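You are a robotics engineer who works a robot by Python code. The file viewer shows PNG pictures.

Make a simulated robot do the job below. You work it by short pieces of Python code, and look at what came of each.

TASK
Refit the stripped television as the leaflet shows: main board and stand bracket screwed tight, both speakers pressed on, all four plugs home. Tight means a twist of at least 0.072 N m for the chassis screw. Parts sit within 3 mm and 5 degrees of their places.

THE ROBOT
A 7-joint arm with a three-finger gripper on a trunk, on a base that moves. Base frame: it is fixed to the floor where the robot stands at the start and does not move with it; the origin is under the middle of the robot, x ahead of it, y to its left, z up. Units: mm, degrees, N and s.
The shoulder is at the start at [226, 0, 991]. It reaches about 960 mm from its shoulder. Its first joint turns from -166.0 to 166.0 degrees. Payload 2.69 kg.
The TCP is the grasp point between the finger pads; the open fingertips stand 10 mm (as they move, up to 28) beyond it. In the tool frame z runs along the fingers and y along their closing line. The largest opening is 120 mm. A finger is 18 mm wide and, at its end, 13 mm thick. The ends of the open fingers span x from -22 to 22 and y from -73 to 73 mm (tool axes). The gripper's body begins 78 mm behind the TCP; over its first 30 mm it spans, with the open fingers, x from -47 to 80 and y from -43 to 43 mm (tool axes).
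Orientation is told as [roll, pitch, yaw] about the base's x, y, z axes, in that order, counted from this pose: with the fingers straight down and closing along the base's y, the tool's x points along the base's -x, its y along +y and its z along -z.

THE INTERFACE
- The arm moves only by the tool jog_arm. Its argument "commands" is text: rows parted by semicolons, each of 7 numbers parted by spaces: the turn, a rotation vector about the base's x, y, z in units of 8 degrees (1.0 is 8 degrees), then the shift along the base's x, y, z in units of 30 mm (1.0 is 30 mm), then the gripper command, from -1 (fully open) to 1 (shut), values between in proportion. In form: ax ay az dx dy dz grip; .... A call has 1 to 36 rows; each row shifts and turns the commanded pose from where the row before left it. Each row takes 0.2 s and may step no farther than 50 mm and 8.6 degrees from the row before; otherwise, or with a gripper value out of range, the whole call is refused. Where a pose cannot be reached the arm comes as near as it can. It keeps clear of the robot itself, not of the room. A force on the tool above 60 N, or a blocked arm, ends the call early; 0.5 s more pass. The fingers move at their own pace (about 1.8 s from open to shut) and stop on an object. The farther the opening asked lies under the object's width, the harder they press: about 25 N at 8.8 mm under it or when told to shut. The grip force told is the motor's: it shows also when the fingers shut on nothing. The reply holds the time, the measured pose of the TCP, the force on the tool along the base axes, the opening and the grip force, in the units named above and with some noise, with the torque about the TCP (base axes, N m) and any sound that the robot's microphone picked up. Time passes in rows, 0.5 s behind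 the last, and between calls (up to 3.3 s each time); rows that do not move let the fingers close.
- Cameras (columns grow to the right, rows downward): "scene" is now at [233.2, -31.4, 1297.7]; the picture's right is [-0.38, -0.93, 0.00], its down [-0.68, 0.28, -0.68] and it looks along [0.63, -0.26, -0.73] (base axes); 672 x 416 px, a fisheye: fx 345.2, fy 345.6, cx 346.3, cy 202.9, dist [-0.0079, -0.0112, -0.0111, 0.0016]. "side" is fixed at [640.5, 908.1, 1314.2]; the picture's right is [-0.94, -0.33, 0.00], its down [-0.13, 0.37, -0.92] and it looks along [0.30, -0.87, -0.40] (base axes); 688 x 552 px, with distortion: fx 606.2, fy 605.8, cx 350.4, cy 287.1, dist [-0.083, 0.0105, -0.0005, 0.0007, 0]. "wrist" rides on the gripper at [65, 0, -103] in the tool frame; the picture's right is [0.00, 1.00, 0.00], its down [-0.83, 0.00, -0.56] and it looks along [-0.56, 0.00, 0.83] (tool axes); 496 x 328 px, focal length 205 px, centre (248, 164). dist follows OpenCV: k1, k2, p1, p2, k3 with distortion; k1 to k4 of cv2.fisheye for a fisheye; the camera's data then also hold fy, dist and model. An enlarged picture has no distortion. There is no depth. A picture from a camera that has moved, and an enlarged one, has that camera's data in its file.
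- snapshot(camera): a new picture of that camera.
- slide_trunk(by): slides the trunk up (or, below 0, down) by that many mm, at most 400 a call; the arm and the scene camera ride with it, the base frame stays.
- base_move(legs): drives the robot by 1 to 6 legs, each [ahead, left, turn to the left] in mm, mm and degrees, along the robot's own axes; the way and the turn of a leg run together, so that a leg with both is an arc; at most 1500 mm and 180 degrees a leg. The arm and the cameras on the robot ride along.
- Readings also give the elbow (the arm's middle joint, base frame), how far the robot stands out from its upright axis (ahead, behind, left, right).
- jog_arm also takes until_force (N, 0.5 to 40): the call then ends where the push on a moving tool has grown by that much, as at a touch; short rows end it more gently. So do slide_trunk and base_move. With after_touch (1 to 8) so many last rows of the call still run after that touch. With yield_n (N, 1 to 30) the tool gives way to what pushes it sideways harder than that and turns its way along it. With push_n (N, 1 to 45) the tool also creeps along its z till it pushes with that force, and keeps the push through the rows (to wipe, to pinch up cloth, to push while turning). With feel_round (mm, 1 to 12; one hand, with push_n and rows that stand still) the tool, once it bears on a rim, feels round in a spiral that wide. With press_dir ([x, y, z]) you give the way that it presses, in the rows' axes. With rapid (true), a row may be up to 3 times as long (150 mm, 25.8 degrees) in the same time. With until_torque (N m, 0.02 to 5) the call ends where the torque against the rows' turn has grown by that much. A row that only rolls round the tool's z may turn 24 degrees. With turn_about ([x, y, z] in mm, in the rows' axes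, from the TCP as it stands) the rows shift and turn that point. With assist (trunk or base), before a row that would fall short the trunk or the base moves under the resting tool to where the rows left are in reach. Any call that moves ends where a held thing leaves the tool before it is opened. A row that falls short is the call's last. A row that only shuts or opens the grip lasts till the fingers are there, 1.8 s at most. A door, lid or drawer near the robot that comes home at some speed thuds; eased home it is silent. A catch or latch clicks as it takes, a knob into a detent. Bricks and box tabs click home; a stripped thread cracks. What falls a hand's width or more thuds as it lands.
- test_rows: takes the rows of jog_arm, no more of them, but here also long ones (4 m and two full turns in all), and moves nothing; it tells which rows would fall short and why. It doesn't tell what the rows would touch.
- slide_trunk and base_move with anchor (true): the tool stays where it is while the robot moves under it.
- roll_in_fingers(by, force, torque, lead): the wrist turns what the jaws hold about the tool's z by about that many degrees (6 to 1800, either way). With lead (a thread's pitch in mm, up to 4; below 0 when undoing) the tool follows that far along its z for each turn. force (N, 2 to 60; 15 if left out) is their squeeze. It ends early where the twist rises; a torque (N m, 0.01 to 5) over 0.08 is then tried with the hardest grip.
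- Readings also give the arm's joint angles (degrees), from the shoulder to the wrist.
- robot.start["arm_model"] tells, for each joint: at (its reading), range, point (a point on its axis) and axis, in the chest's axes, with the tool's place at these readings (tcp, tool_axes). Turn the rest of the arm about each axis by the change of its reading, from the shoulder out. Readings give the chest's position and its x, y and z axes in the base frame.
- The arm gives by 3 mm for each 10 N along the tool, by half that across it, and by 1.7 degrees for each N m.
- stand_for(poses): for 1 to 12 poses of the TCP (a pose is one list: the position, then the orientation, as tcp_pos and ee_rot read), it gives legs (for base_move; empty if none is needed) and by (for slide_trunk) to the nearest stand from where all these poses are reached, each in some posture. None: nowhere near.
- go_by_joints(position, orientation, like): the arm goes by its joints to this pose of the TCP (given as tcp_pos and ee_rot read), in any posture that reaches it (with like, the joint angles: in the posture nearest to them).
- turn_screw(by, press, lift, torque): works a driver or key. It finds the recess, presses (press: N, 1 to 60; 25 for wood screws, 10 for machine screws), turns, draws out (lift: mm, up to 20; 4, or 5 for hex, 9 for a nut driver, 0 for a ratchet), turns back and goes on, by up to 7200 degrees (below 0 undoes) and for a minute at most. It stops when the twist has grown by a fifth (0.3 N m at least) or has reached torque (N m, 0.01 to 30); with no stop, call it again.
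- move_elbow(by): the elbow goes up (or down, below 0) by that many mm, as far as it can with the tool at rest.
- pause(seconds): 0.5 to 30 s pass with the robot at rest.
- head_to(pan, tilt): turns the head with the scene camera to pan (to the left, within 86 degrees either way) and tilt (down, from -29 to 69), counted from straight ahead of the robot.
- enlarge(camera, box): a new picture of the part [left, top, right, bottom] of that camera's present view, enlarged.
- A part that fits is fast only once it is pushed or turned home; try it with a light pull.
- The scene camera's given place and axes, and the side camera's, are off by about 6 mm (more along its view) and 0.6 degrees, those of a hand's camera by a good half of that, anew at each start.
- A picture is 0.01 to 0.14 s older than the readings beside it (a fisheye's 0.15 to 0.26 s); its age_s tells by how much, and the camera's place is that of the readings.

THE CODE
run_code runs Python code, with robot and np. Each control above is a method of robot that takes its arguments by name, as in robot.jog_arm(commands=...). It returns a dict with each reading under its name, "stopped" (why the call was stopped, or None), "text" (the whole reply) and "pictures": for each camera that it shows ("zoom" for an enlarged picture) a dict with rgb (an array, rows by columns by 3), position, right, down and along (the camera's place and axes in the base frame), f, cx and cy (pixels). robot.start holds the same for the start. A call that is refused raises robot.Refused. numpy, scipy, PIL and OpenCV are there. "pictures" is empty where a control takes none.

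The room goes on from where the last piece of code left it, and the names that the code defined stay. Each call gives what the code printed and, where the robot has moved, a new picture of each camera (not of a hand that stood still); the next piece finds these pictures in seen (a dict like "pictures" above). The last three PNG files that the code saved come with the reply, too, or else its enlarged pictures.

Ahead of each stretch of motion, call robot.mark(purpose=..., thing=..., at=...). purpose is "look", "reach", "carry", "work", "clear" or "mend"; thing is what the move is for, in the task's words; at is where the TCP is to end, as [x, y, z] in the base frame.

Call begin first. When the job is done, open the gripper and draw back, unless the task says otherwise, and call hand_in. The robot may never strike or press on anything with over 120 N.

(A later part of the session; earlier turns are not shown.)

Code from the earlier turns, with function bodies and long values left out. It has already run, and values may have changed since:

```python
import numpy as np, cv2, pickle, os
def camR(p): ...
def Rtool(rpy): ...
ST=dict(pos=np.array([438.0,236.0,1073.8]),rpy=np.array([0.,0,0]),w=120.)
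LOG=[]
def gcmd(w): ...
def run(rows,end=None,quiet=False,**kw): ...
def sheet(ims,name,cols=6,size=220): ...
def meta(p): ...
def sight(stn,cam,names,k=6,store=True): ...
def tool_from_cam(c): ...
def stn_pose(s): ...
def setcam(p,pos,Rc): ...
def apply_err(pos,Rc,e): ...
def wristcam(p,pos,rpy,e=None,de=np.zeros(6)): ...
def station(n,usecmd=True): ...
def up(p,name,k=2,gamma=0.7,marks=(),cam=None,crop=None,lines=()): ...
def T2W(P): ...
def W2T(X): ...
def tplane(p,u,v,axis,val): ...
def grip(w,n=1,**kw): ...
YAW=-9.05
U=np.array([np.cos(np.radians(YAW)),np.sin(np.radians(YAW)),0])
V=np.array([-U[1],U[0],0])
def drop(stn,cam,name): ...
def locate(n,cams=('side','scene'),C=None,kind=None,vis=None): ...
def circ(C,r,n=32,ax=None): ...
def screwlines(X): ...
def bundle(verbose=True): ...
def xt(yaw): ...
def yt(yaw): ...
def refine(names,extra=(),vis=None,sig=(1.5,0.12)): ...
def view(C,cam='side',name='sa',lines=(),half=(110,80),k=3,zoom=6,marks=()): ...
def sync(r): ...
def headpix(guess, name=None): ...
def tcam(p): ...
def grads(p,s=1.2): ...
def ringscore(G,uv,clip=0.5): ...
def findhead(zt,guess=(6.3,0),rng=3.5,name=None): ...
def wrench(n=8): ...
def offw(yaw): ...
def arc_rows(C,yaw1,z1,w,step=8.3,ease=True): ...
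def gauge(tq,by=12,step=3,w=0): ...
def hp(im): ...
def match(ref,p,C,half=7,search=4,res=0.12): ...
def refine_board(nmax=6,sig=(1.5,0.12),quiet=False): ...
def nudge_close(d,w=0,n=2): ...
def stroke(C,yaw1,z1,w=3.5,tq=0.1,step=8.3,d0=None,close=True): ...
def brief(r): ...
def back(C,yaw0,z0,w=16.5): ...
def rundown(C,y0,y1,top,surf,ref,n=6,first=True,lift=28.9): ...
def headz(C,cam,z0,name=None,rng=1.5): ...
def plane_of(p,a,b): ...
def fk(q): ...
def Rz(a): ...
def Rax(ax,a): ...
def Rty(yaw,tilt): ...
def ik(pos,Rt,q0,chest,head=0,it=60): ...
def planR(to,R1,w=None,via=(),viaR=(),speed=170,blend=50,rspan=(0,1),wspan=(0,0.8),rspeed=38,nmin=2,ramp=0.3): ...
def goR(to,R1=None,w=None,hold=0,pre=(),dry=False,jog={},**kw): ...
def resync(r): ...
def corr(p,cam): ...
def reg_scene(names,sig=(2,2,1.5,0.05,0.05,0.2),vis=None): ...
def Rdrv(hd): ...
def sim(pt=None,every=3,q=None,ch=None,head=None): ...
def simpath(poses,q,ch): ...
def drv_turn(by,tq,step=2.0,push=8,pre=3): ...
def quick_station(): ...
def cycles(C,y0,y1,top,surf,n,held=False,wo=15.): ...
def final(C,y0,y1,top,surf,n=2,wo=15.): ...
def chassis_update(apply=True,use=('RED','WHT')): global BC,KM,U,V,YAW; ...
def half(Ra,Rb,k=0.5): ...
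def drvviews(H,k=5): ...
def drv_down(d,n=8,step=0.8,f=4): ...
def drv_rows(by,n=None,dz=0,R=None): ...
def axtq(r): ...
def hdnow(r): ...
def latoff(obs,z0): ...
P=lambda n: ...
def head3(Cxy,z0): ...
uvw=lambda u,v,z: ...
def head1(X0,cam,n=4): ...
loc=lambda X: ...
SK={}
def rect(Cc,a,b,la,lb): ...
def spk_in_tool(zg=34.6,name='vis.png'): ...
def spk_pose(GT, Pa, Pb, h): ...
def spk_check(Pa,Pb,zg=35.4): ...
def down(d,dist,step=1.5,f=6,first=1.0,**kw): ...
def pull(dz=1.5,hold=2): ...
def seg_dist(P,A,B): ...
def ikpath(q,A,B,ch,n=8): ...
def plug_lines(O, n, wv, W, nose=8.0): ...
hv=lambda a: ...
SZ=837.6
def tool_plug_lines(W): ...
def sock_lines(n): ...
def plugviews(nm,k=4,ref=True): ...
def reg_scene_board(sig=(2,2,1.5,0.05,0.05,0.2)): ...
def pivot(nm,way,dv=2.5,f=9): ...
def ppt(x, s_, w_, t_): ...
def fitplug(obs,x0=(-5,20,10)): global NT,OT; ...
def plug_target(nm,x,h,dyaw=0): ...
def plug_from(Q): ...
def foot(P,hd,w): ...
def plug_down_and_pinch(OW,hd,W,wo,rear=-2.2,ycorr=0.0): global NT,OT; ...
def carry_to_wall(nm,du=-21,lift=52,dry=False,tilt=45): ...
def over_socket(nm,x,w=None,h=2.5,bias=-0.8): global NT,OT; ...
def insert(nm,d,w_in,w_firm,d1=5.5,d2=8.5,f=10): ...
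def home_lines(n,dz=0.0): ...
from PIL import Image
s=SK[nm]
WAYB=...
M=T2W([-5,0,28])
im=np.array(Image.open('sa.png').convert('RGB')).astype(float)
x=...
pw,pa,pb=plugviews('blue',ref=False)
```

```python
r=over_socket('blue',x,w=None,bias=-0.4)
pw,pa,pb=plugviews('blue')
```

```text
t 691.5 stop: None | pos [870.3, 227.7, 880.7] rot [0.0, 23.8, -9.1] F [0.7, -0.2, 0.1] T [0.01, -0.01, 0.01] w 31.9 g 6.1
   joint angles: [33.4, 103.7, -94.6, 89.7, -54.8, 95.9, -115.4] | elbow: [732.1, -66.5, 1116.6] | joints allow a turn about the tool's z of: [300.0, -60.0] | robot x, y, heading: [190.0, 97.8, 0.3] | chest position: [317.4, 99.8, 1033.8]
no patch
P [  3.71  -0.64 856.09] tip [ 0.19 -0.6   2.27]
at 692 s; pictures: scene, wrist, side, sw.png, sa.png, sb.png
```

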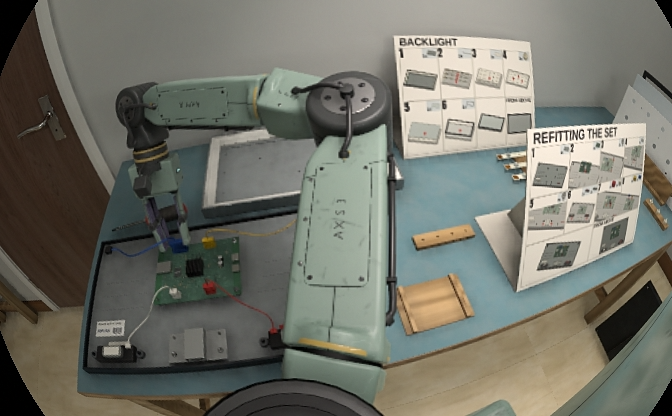

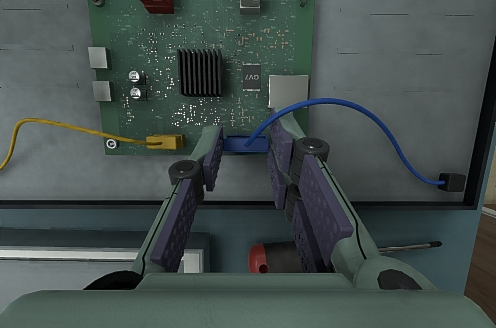

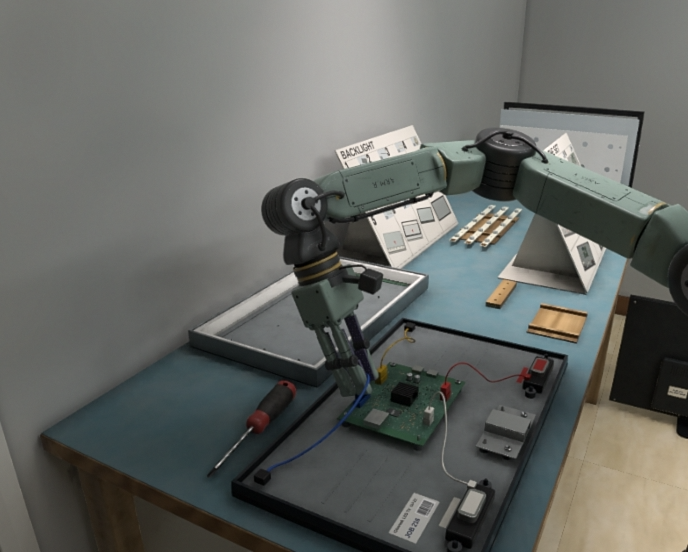

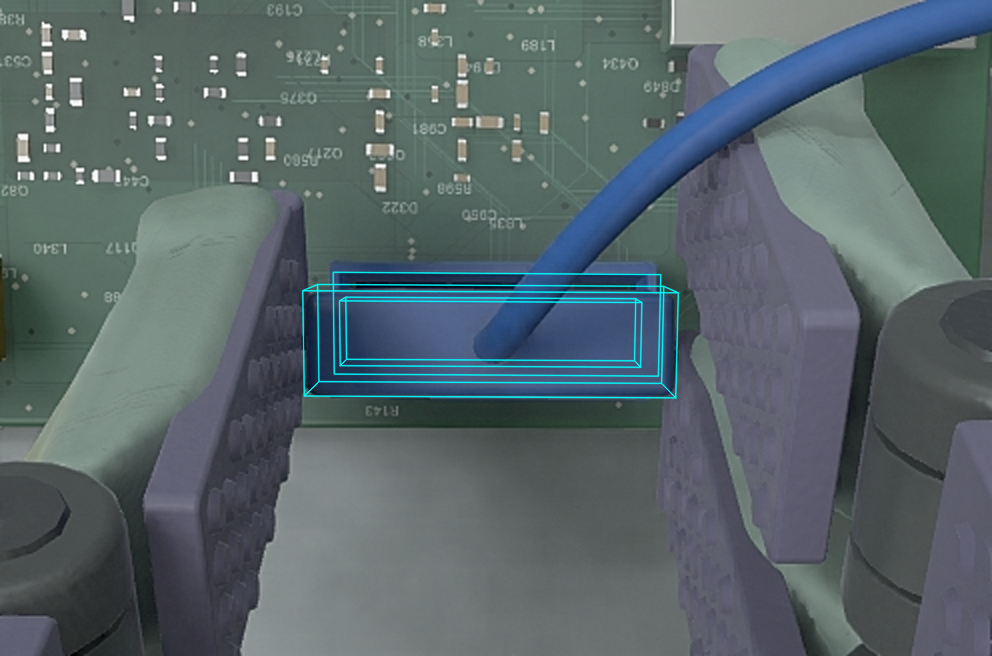

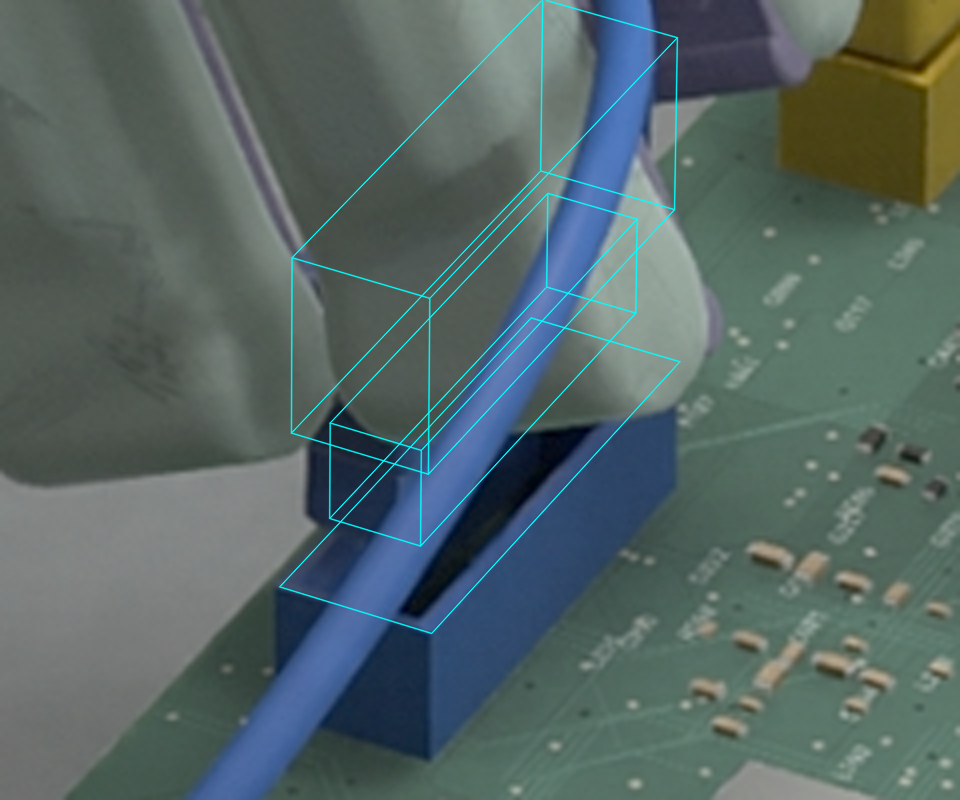

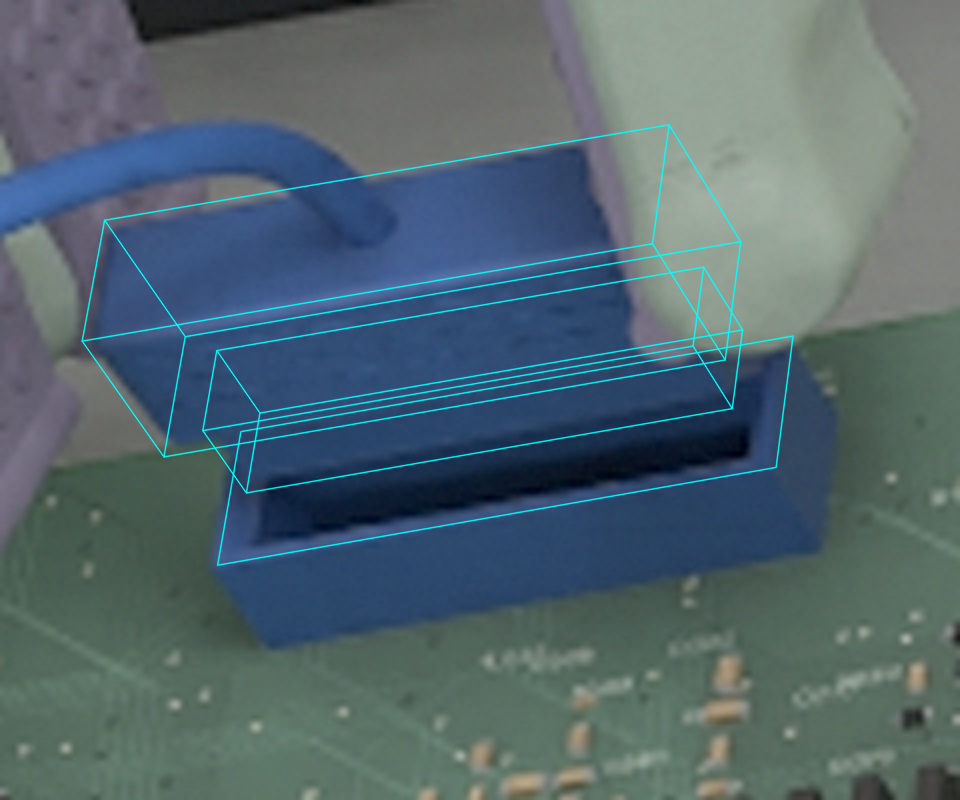

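```python
ST['pos']=np.array(LOG[-1]['tcp_pos'],float)
robot.mark(purpose='work',thing='blue plug',at=(ST['pos']-[1.4,0,10.5]).tolist())
d=-1.4*U+0.1*V
r=down(d,6.0,step=1.4,f=4.5,first=0.4)
pw,pa,pb=plugviews('blue')
```

```text
t 693.3 stop: stopped in row 5: the force on the tool changed by as much as was asked; the commanded pose now lies on the row's line, as far along as the tool got | pos [866.4, 226.9, 877.4] rot [0.1, 23.5, -9.2] F [-0.4, 1.0, -0.4] T [0.0, 0.02, -0.04] w 31.9 g 5.3
   joint angles: [33.8, 103.4, -94.7, 90.5, -55.2, 95.3, -115.0] | elbow: [729.9, -65.7, 1114.3] | joints allow a turn about the tool's z of: [300.0, -60.0] | robot x, y, heading: [190.0, 97.8, 0.3] | chest position: [317.4, 99.8, 1033.8] | stopped in row 5: the force on the tool changed by as much as was asked; the commanded pose now lies on the row's line, as far along as the tool got
refined 2 pos [868.88 227.34 876.51] de [ 1.77 -0.03 -0.36 -0.04 -0.03 -0.42] rms 0.03
P [  2.83  -0.57 852.02] tip [-0.64 -0.5  -1.82]
at 693 s; pictures: scene, wrist, side, sw.png, sa.png, sb.png
```

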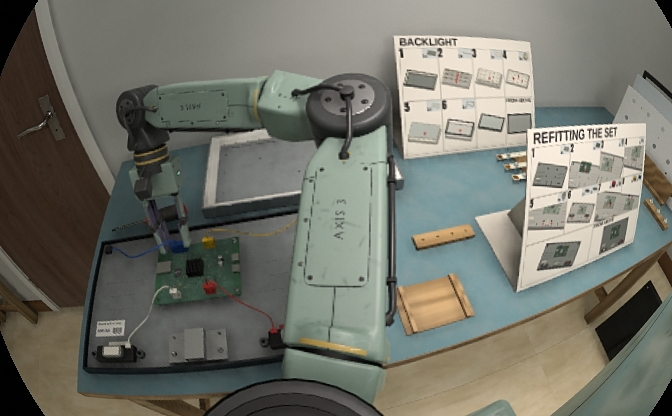

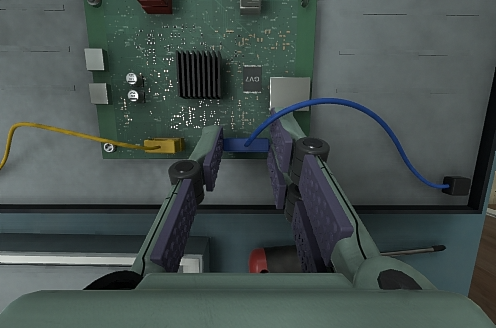

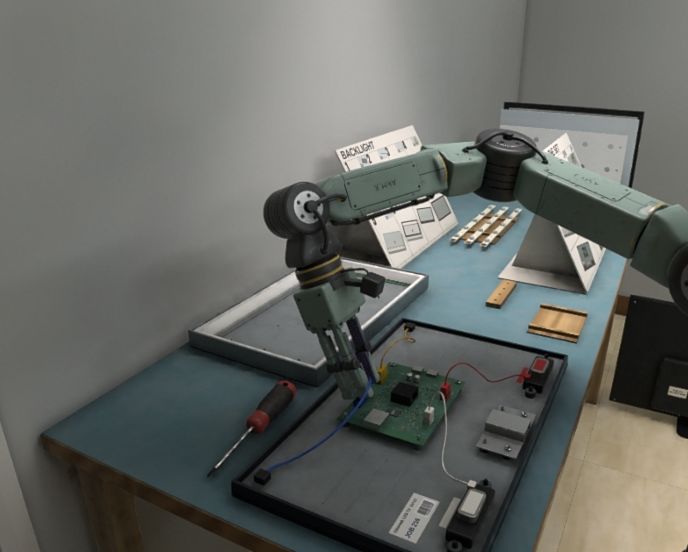

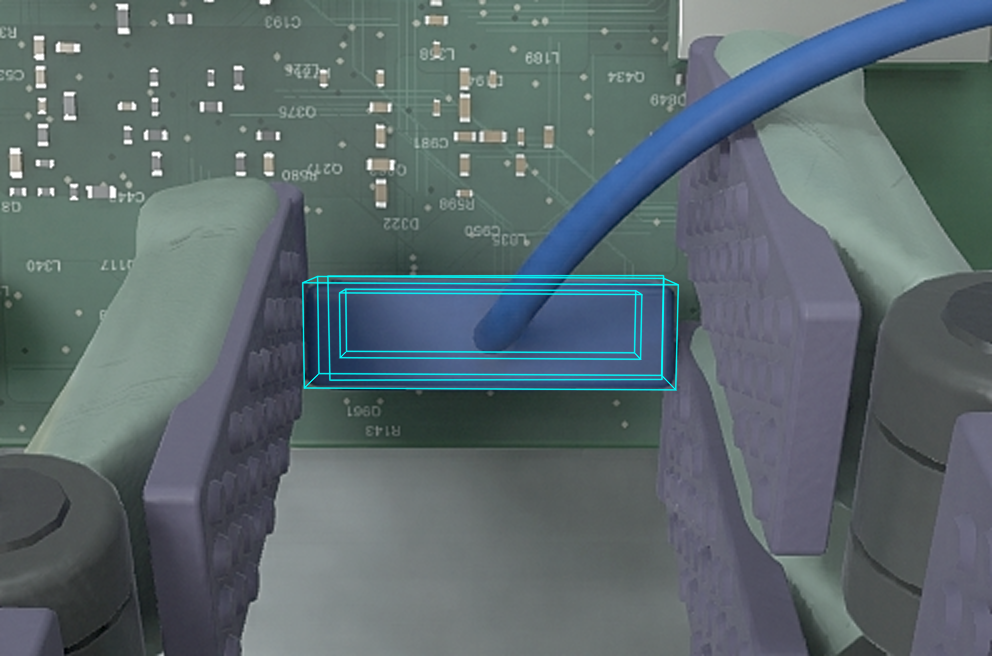

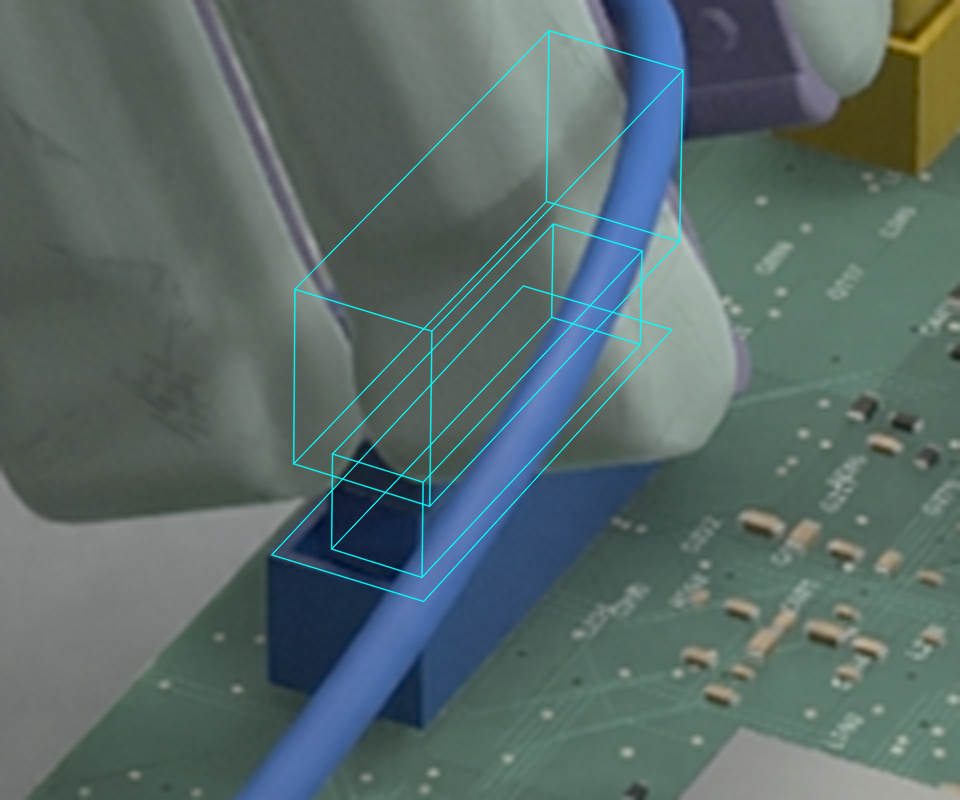

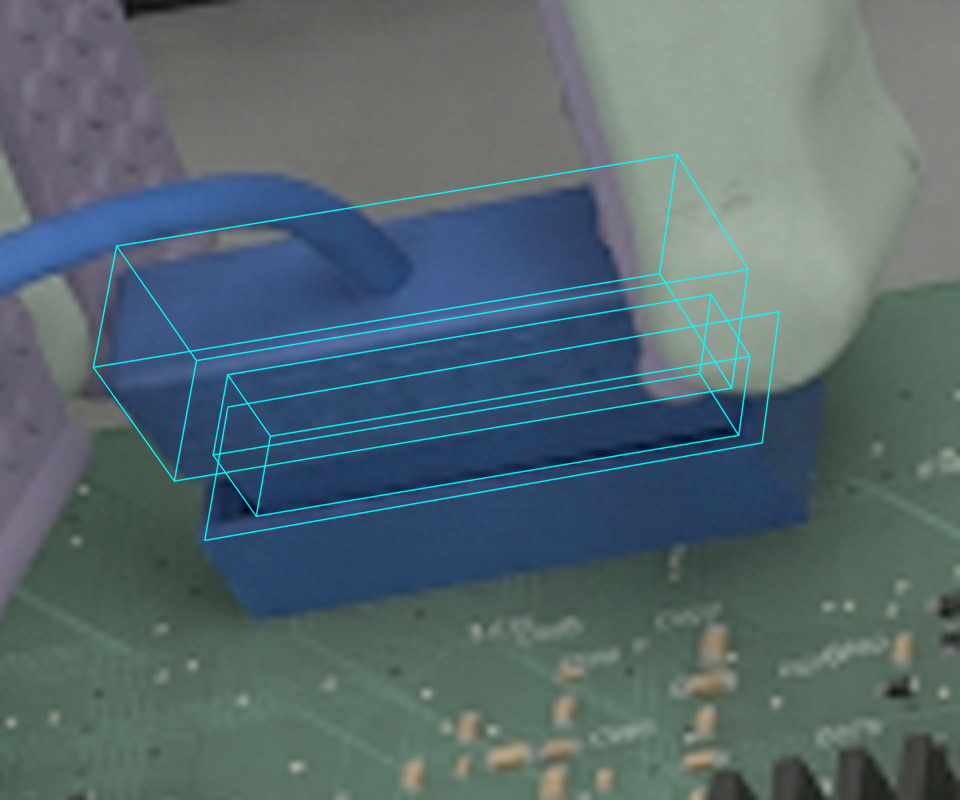

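```python
d=0.75*U+0.35*V; g=gcmd(26.3)
rows=[np.r_[0,0,0.3/8,np.r_[d[:2],-0.3]/30,gcmd(29.7)],np.r_[0,0,0,0,0,-1.0/30,gcmd(29.7)]]+[np.r_[0,0,0,0,0,-1.25/30,g]]*10
r=run(rows,dict(pos=ST['pos']+sum(x_[3:6] for x_ in rows)*30,w=26.3),until_force=18)
pw,pa,pb=plugviews('blue'); print(ST)
```

```text
t 696.1 stop: None | pos [869.4, 228.4, 868.3] rot [-0.3, 23.5, -9.2] F [-1.2, -0.7, 13.8] T [-0.04, 0.13, 0.02] w 31.9 g 15.1
   joint angles: [33.3, 102.7, -95.3, 90.2, -56.1, 95.0, -115.1] | elbow: [732.4, -63.1, 1107.2] | joints allow a turn about the tool's z of: [300.0, -60.0] | robot x, y, heading: [190.0, 97.8, 0.3] | chest position: [316.5, 100.7, 1032.9] | heard: snap
refined 1 pos [869.8  227.79 868.16] de [ 0.21  0.19 -0.11  0.   -0.    0.  ] rms 0.0
P [  3.7   -0.15 843.66] tip [  0.27  -0.2  -10.19]
{'pos': array([867.2 , 227.13, 863.6 ]), 'rpy': array([ 0.  , 23.81, -9.09]), 'w': 26.3}
at 696 s; pictures: scene, wrist, side, sw.png, sa.png, sb.png
```

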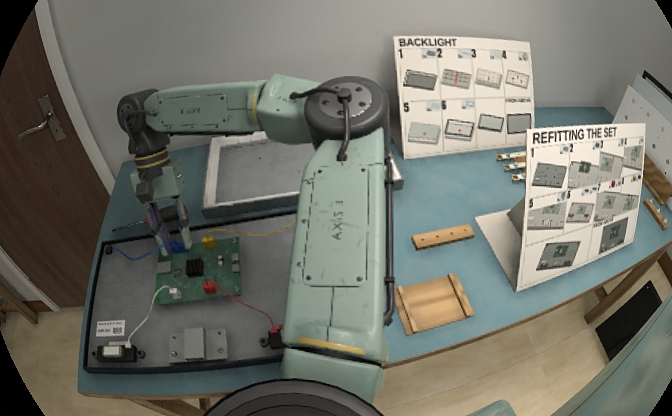

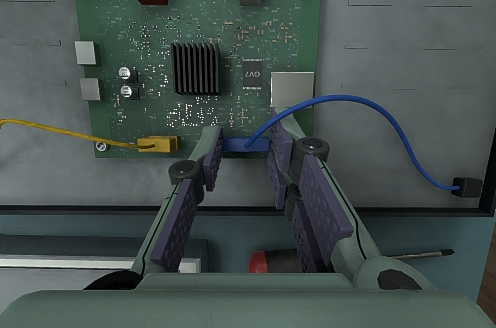

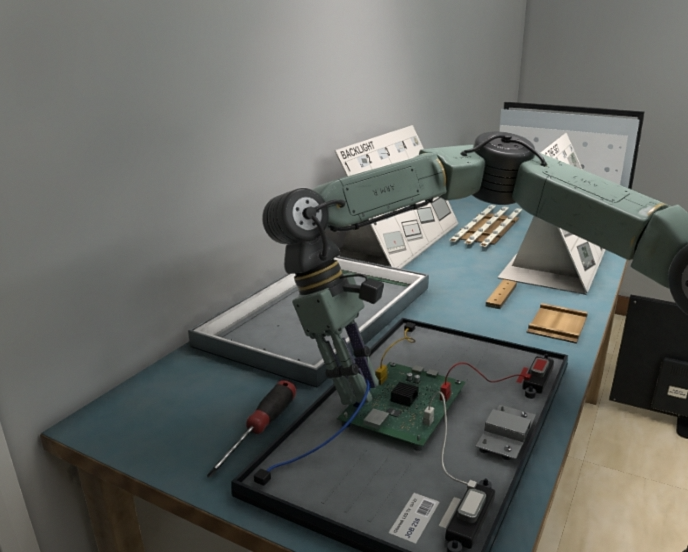

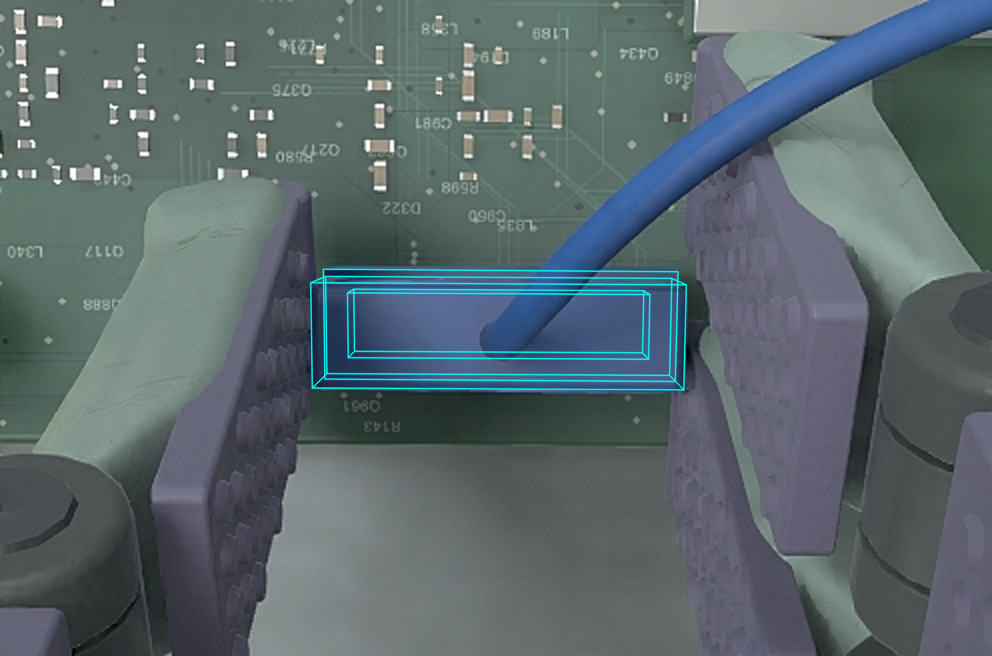

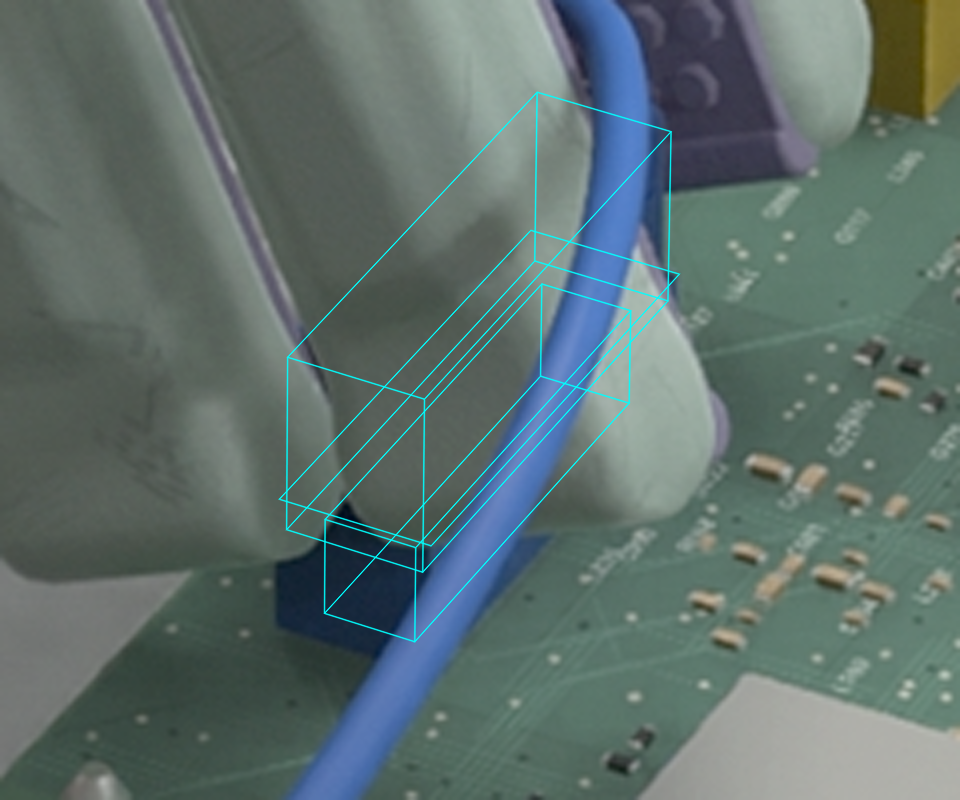

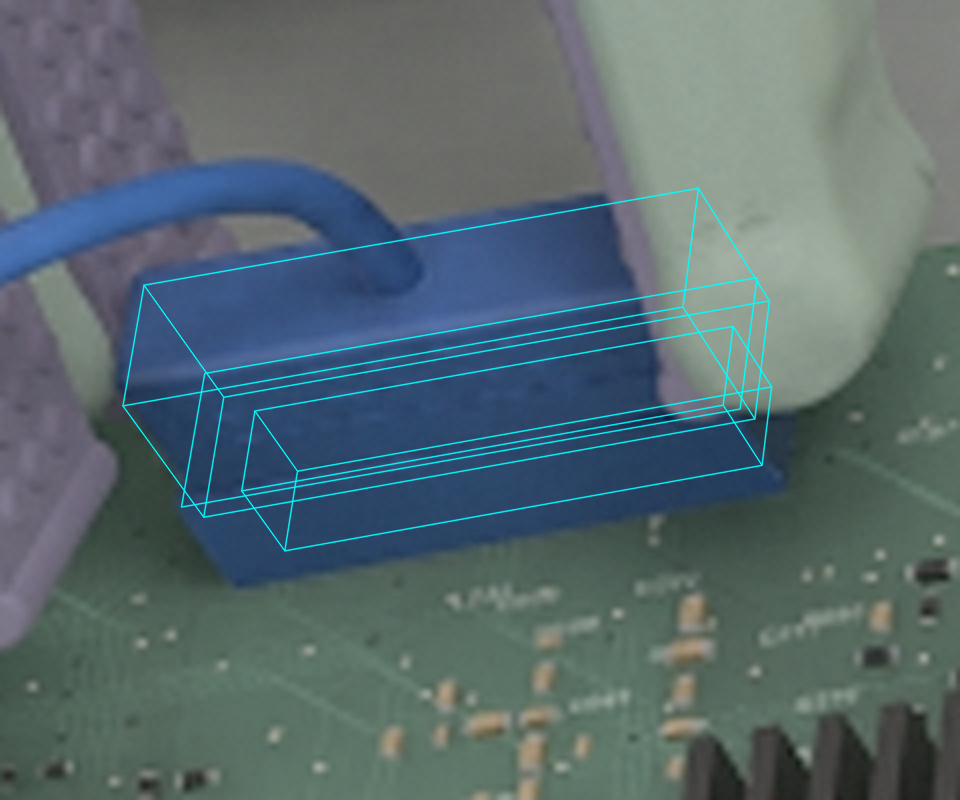

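```python
r=run([np.r_[0,0,0,0.5/30,0,2.4/30,g]]*2+[np.r_[0,0,0,0,0,1.1/30,g]]*2+[np.r_[np.zeros(6),g]]*2,dict(pos=ST['pos']+[1,0,7]))
quick_station(); refine_board()
n='blue'; view(uvw(SK[n]['u'],SK[n]['v'],842),'scene','sw',half=(120,90),k=4,zoom=6,lines=home_lines(n))
n='red'
pra=view(uvw(SK[n]['u'],SK[n]['v'],842),'side','sa',half=(70,80),k=6,zoom=6)
prb=view(uvw(SK[n]['u'],SK[n]['v'],842),'scene','sb',half=(100,90),k=5,zoom=6)
```

```text
t 697.3 stop: None | pos [869.5, 228.6, 868.4] rot [-0.4, 23.6, -9.4] F [-1.7, -1.3, -2.4] T [0.0, 0.04, 0.03] w 31.9 g 13.8
   mean force: [-2.27, -1.75, -1.79] | joint angles: [33.3, 102.8, -95.3, 90.3, -56.1, 95.1, -114.9] | elbow: [731.0, -64.2, 1111.5] | joints allow a turn about the tool's z of: [300.0, -60.0] | robot x, y, heading: [190.0, 97.8, 0.3] | chest position: [318.5, 98.9, 1033.5]
no patch
at 697 s; pictures: scene, wrist, side, sw.png, sa.png, sb.png
```

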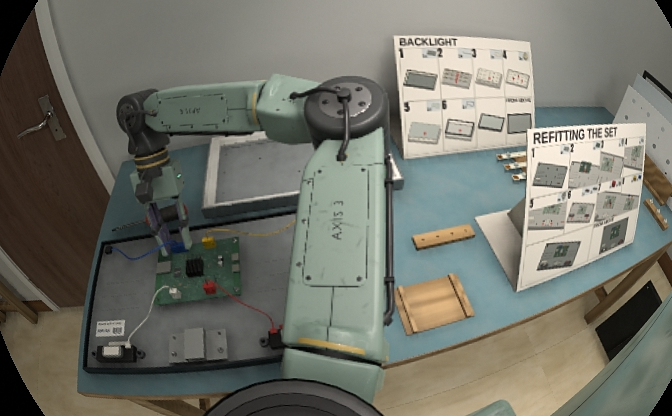

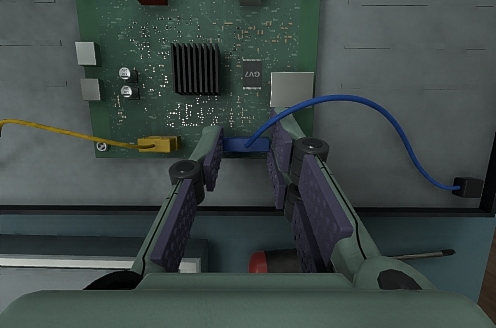

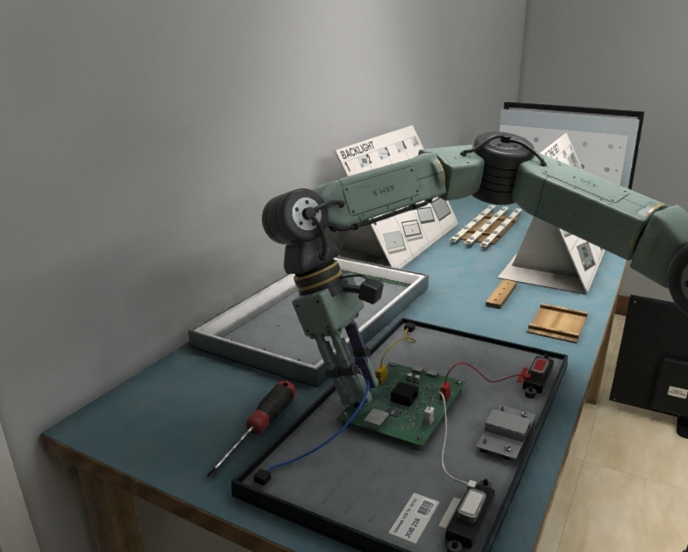

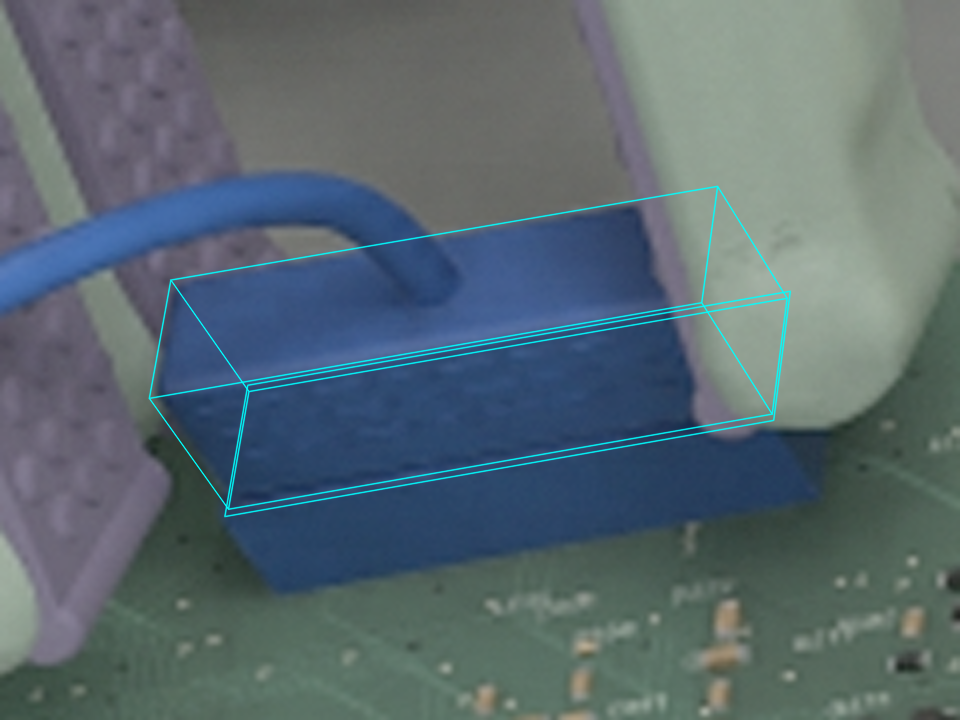

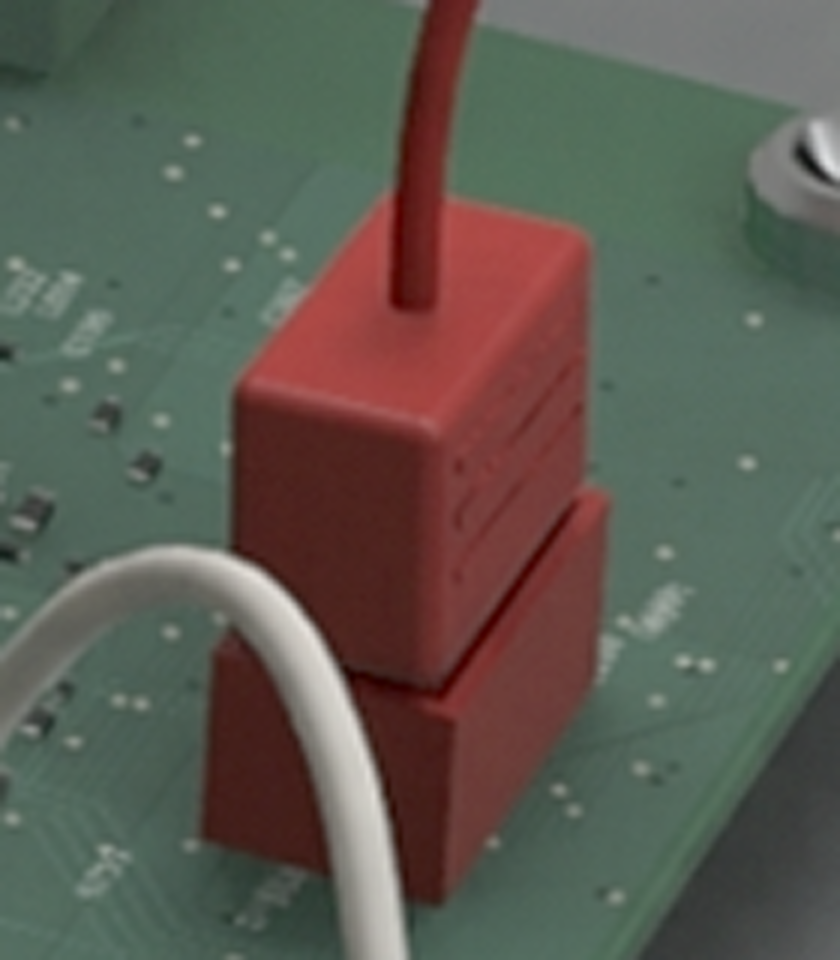

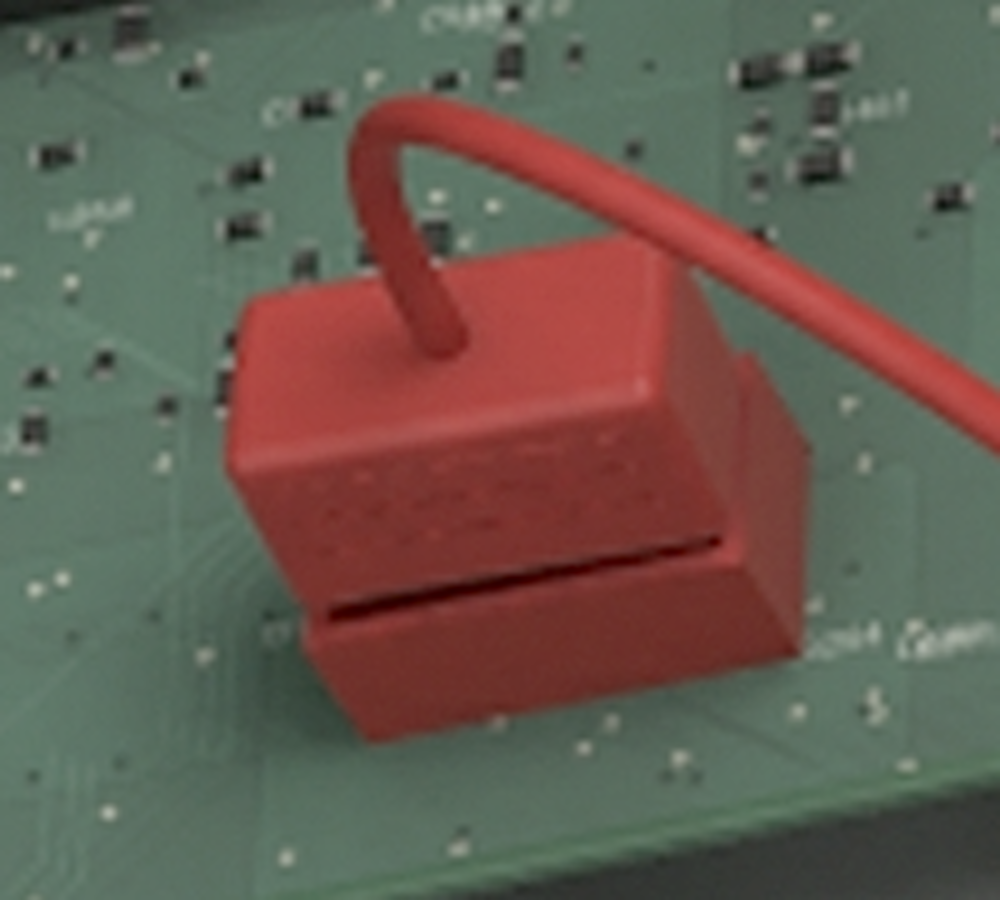

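```python
r=pull(1.1)
n='blue'; view(uvw(SK[n]['u'],SK[n]['v'],842),'scene','sw',half=(120,90),k=4,zoom=6,lines=home_lines(n))
P0=np.array(r['tcp_pos'],float); R0=Rtool(r['ee_rot'])
sv=dict(ST); ST['pos']=P0.copy(); ST['rpy']=np.array(r['ee_rot'],float); ST['w']=40
PE=P0+[-30,0,150]
kw=dict(via=[P0-R0[:,2]*55],blend=25,rspan=(.35,1),wspan=(.4,1),speed=120)
goR(PE,Rty(YAW,8),110,dry=True,**kw); ST.update(sv)
```

```text
t 698.2 stop: None | pos [869.5, 228.6, 868.5] rot [-0.4, 23.6, -9.4] F [-1.5, -0.9, -4.6] T [-0.03, 0.03, -0.03] w 31.9 g 14.2
   mean force: [-2.12, -1.46, -4.92] | joint angles: [33.3, 102.8, -95.3, 90.3, -56.1, 95.1, -114.9] | elbow: [731.0, -64.2, 1111.5] | joints allow a turn about the tool's z of: [300.0, -60.0] | robot x, y, heading: [190.0, 97.8, 0.3] | chest position: [318.6, 98.9, 1033.5]
10 every row is in reach
at 698 s; pictures: scene, wrist, side, sw.png
```

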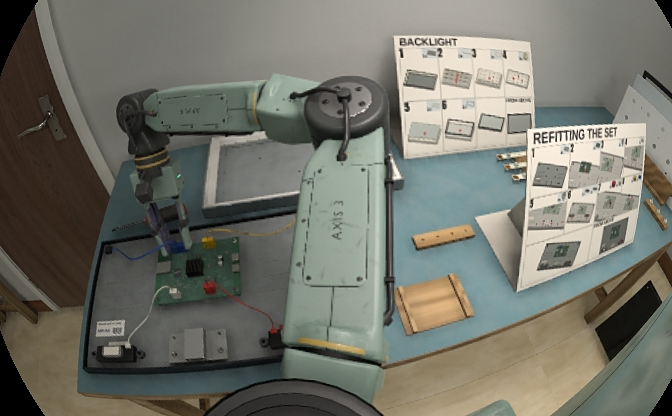

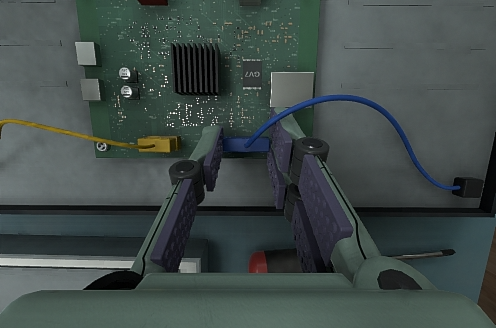

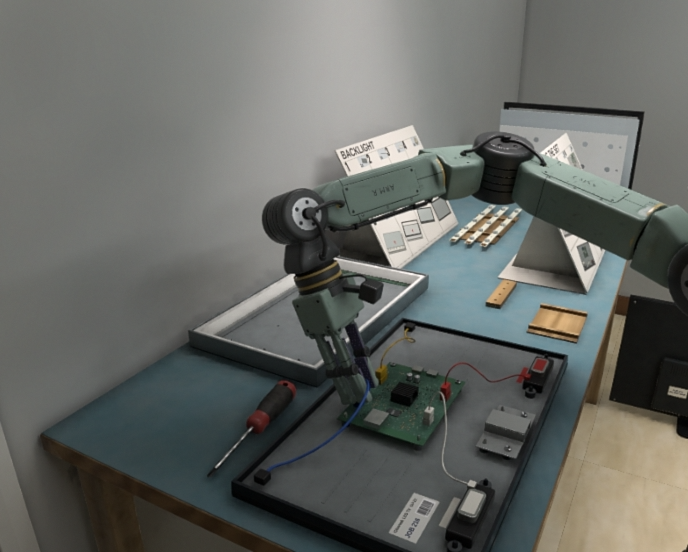

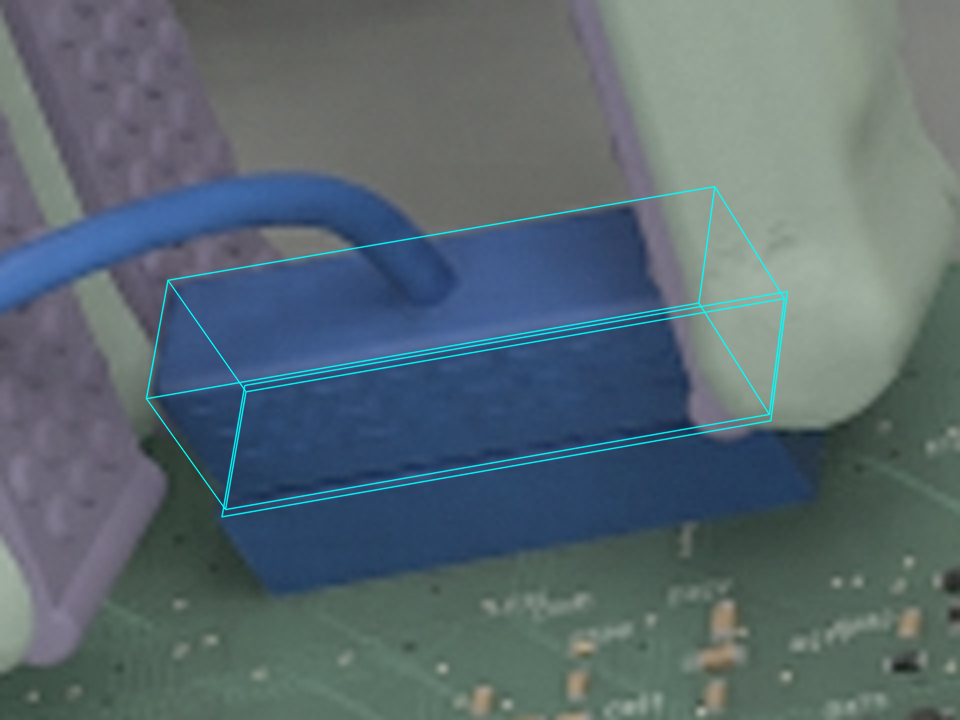

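```python
robot.mark(purpose='clear',thing='blue plug',at=PE.tolist())
r=run([np.r_[0,0,0,-0.5/30,0,-1.8/30,gcmd(26.3)],np.r_[np.zeros(6),gcmd(40)]],dict(pos=P0.copy(),w=40))
assert r['gripper_width']>36
ST['pos']=np.array(r['tcp_pos'],float); ST['rpy']=np.array(r['ee_rot'],float)
kw=dict(via=[ST['pos']-R0[:,2]*58],blend=25,rspan=(.35,1),wspan=(.35,.9),speed=110)
r=goR(PE,Rty(YAW,8),118,hold=1,**kw)
L=sum([home_lines(n) for n in SK],[])
view(uvw(0,0,838),'side','sa',half=(330,240),k=2,zoom=5)
view(uvw(SK['blue']['u'],SK['blue']['v'],840),'side','sw',half=(90,80),k=5,zoom=6,lines=home_lines('blue'))
view(uvw(-50,0,830),'scene','sb',half=(336,208),k=2,zoom=2.6);
```

```text
t 698.9 stop: None | pos [867.6, 228.9, 869.4] rot [-0.3, 23.4, -9.3] F [0.3, 0.2, -0.5] T [0.01, 0.01, -0.02] w 40.1 g 0.0
   joint angles: [33.3, 102.9, -95.2, 90.4, -56.0, 95.2, -114.7] | elbow: [730.5, -63.0, 1112.7] | joints allow a turn about the tool's z of: [300.0, -60.0] | robot x, y, heading: [190.0, 97.8, 0.3] | chest position: [318.5, 99.0, 1033.6]
t 701.4 stop: None | pos [841.1, 228.0, 1018.2] rot [1.5, 8.1, -8.9] F [0.0, 0.5, -0.5] T [0.0, -0.05, 0.0] w 118.3 g 0.2
   joint angles: [40.7, 113.2, -76.3, 99.7, -56.2, 99.5, -105.9] | elbow: [688.5, -87.3, 1181.4] | joints allow a turn about the tool's z of: [280.0, -70.0] | robot x, y, heading: [190.0, 97.8, 0.3] | chest position: [318.4, 98.9, 1033.4] | heard: pop
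at 701 s; pictures: scene, wrist, side, sa.png, sw.png, sb.png
```

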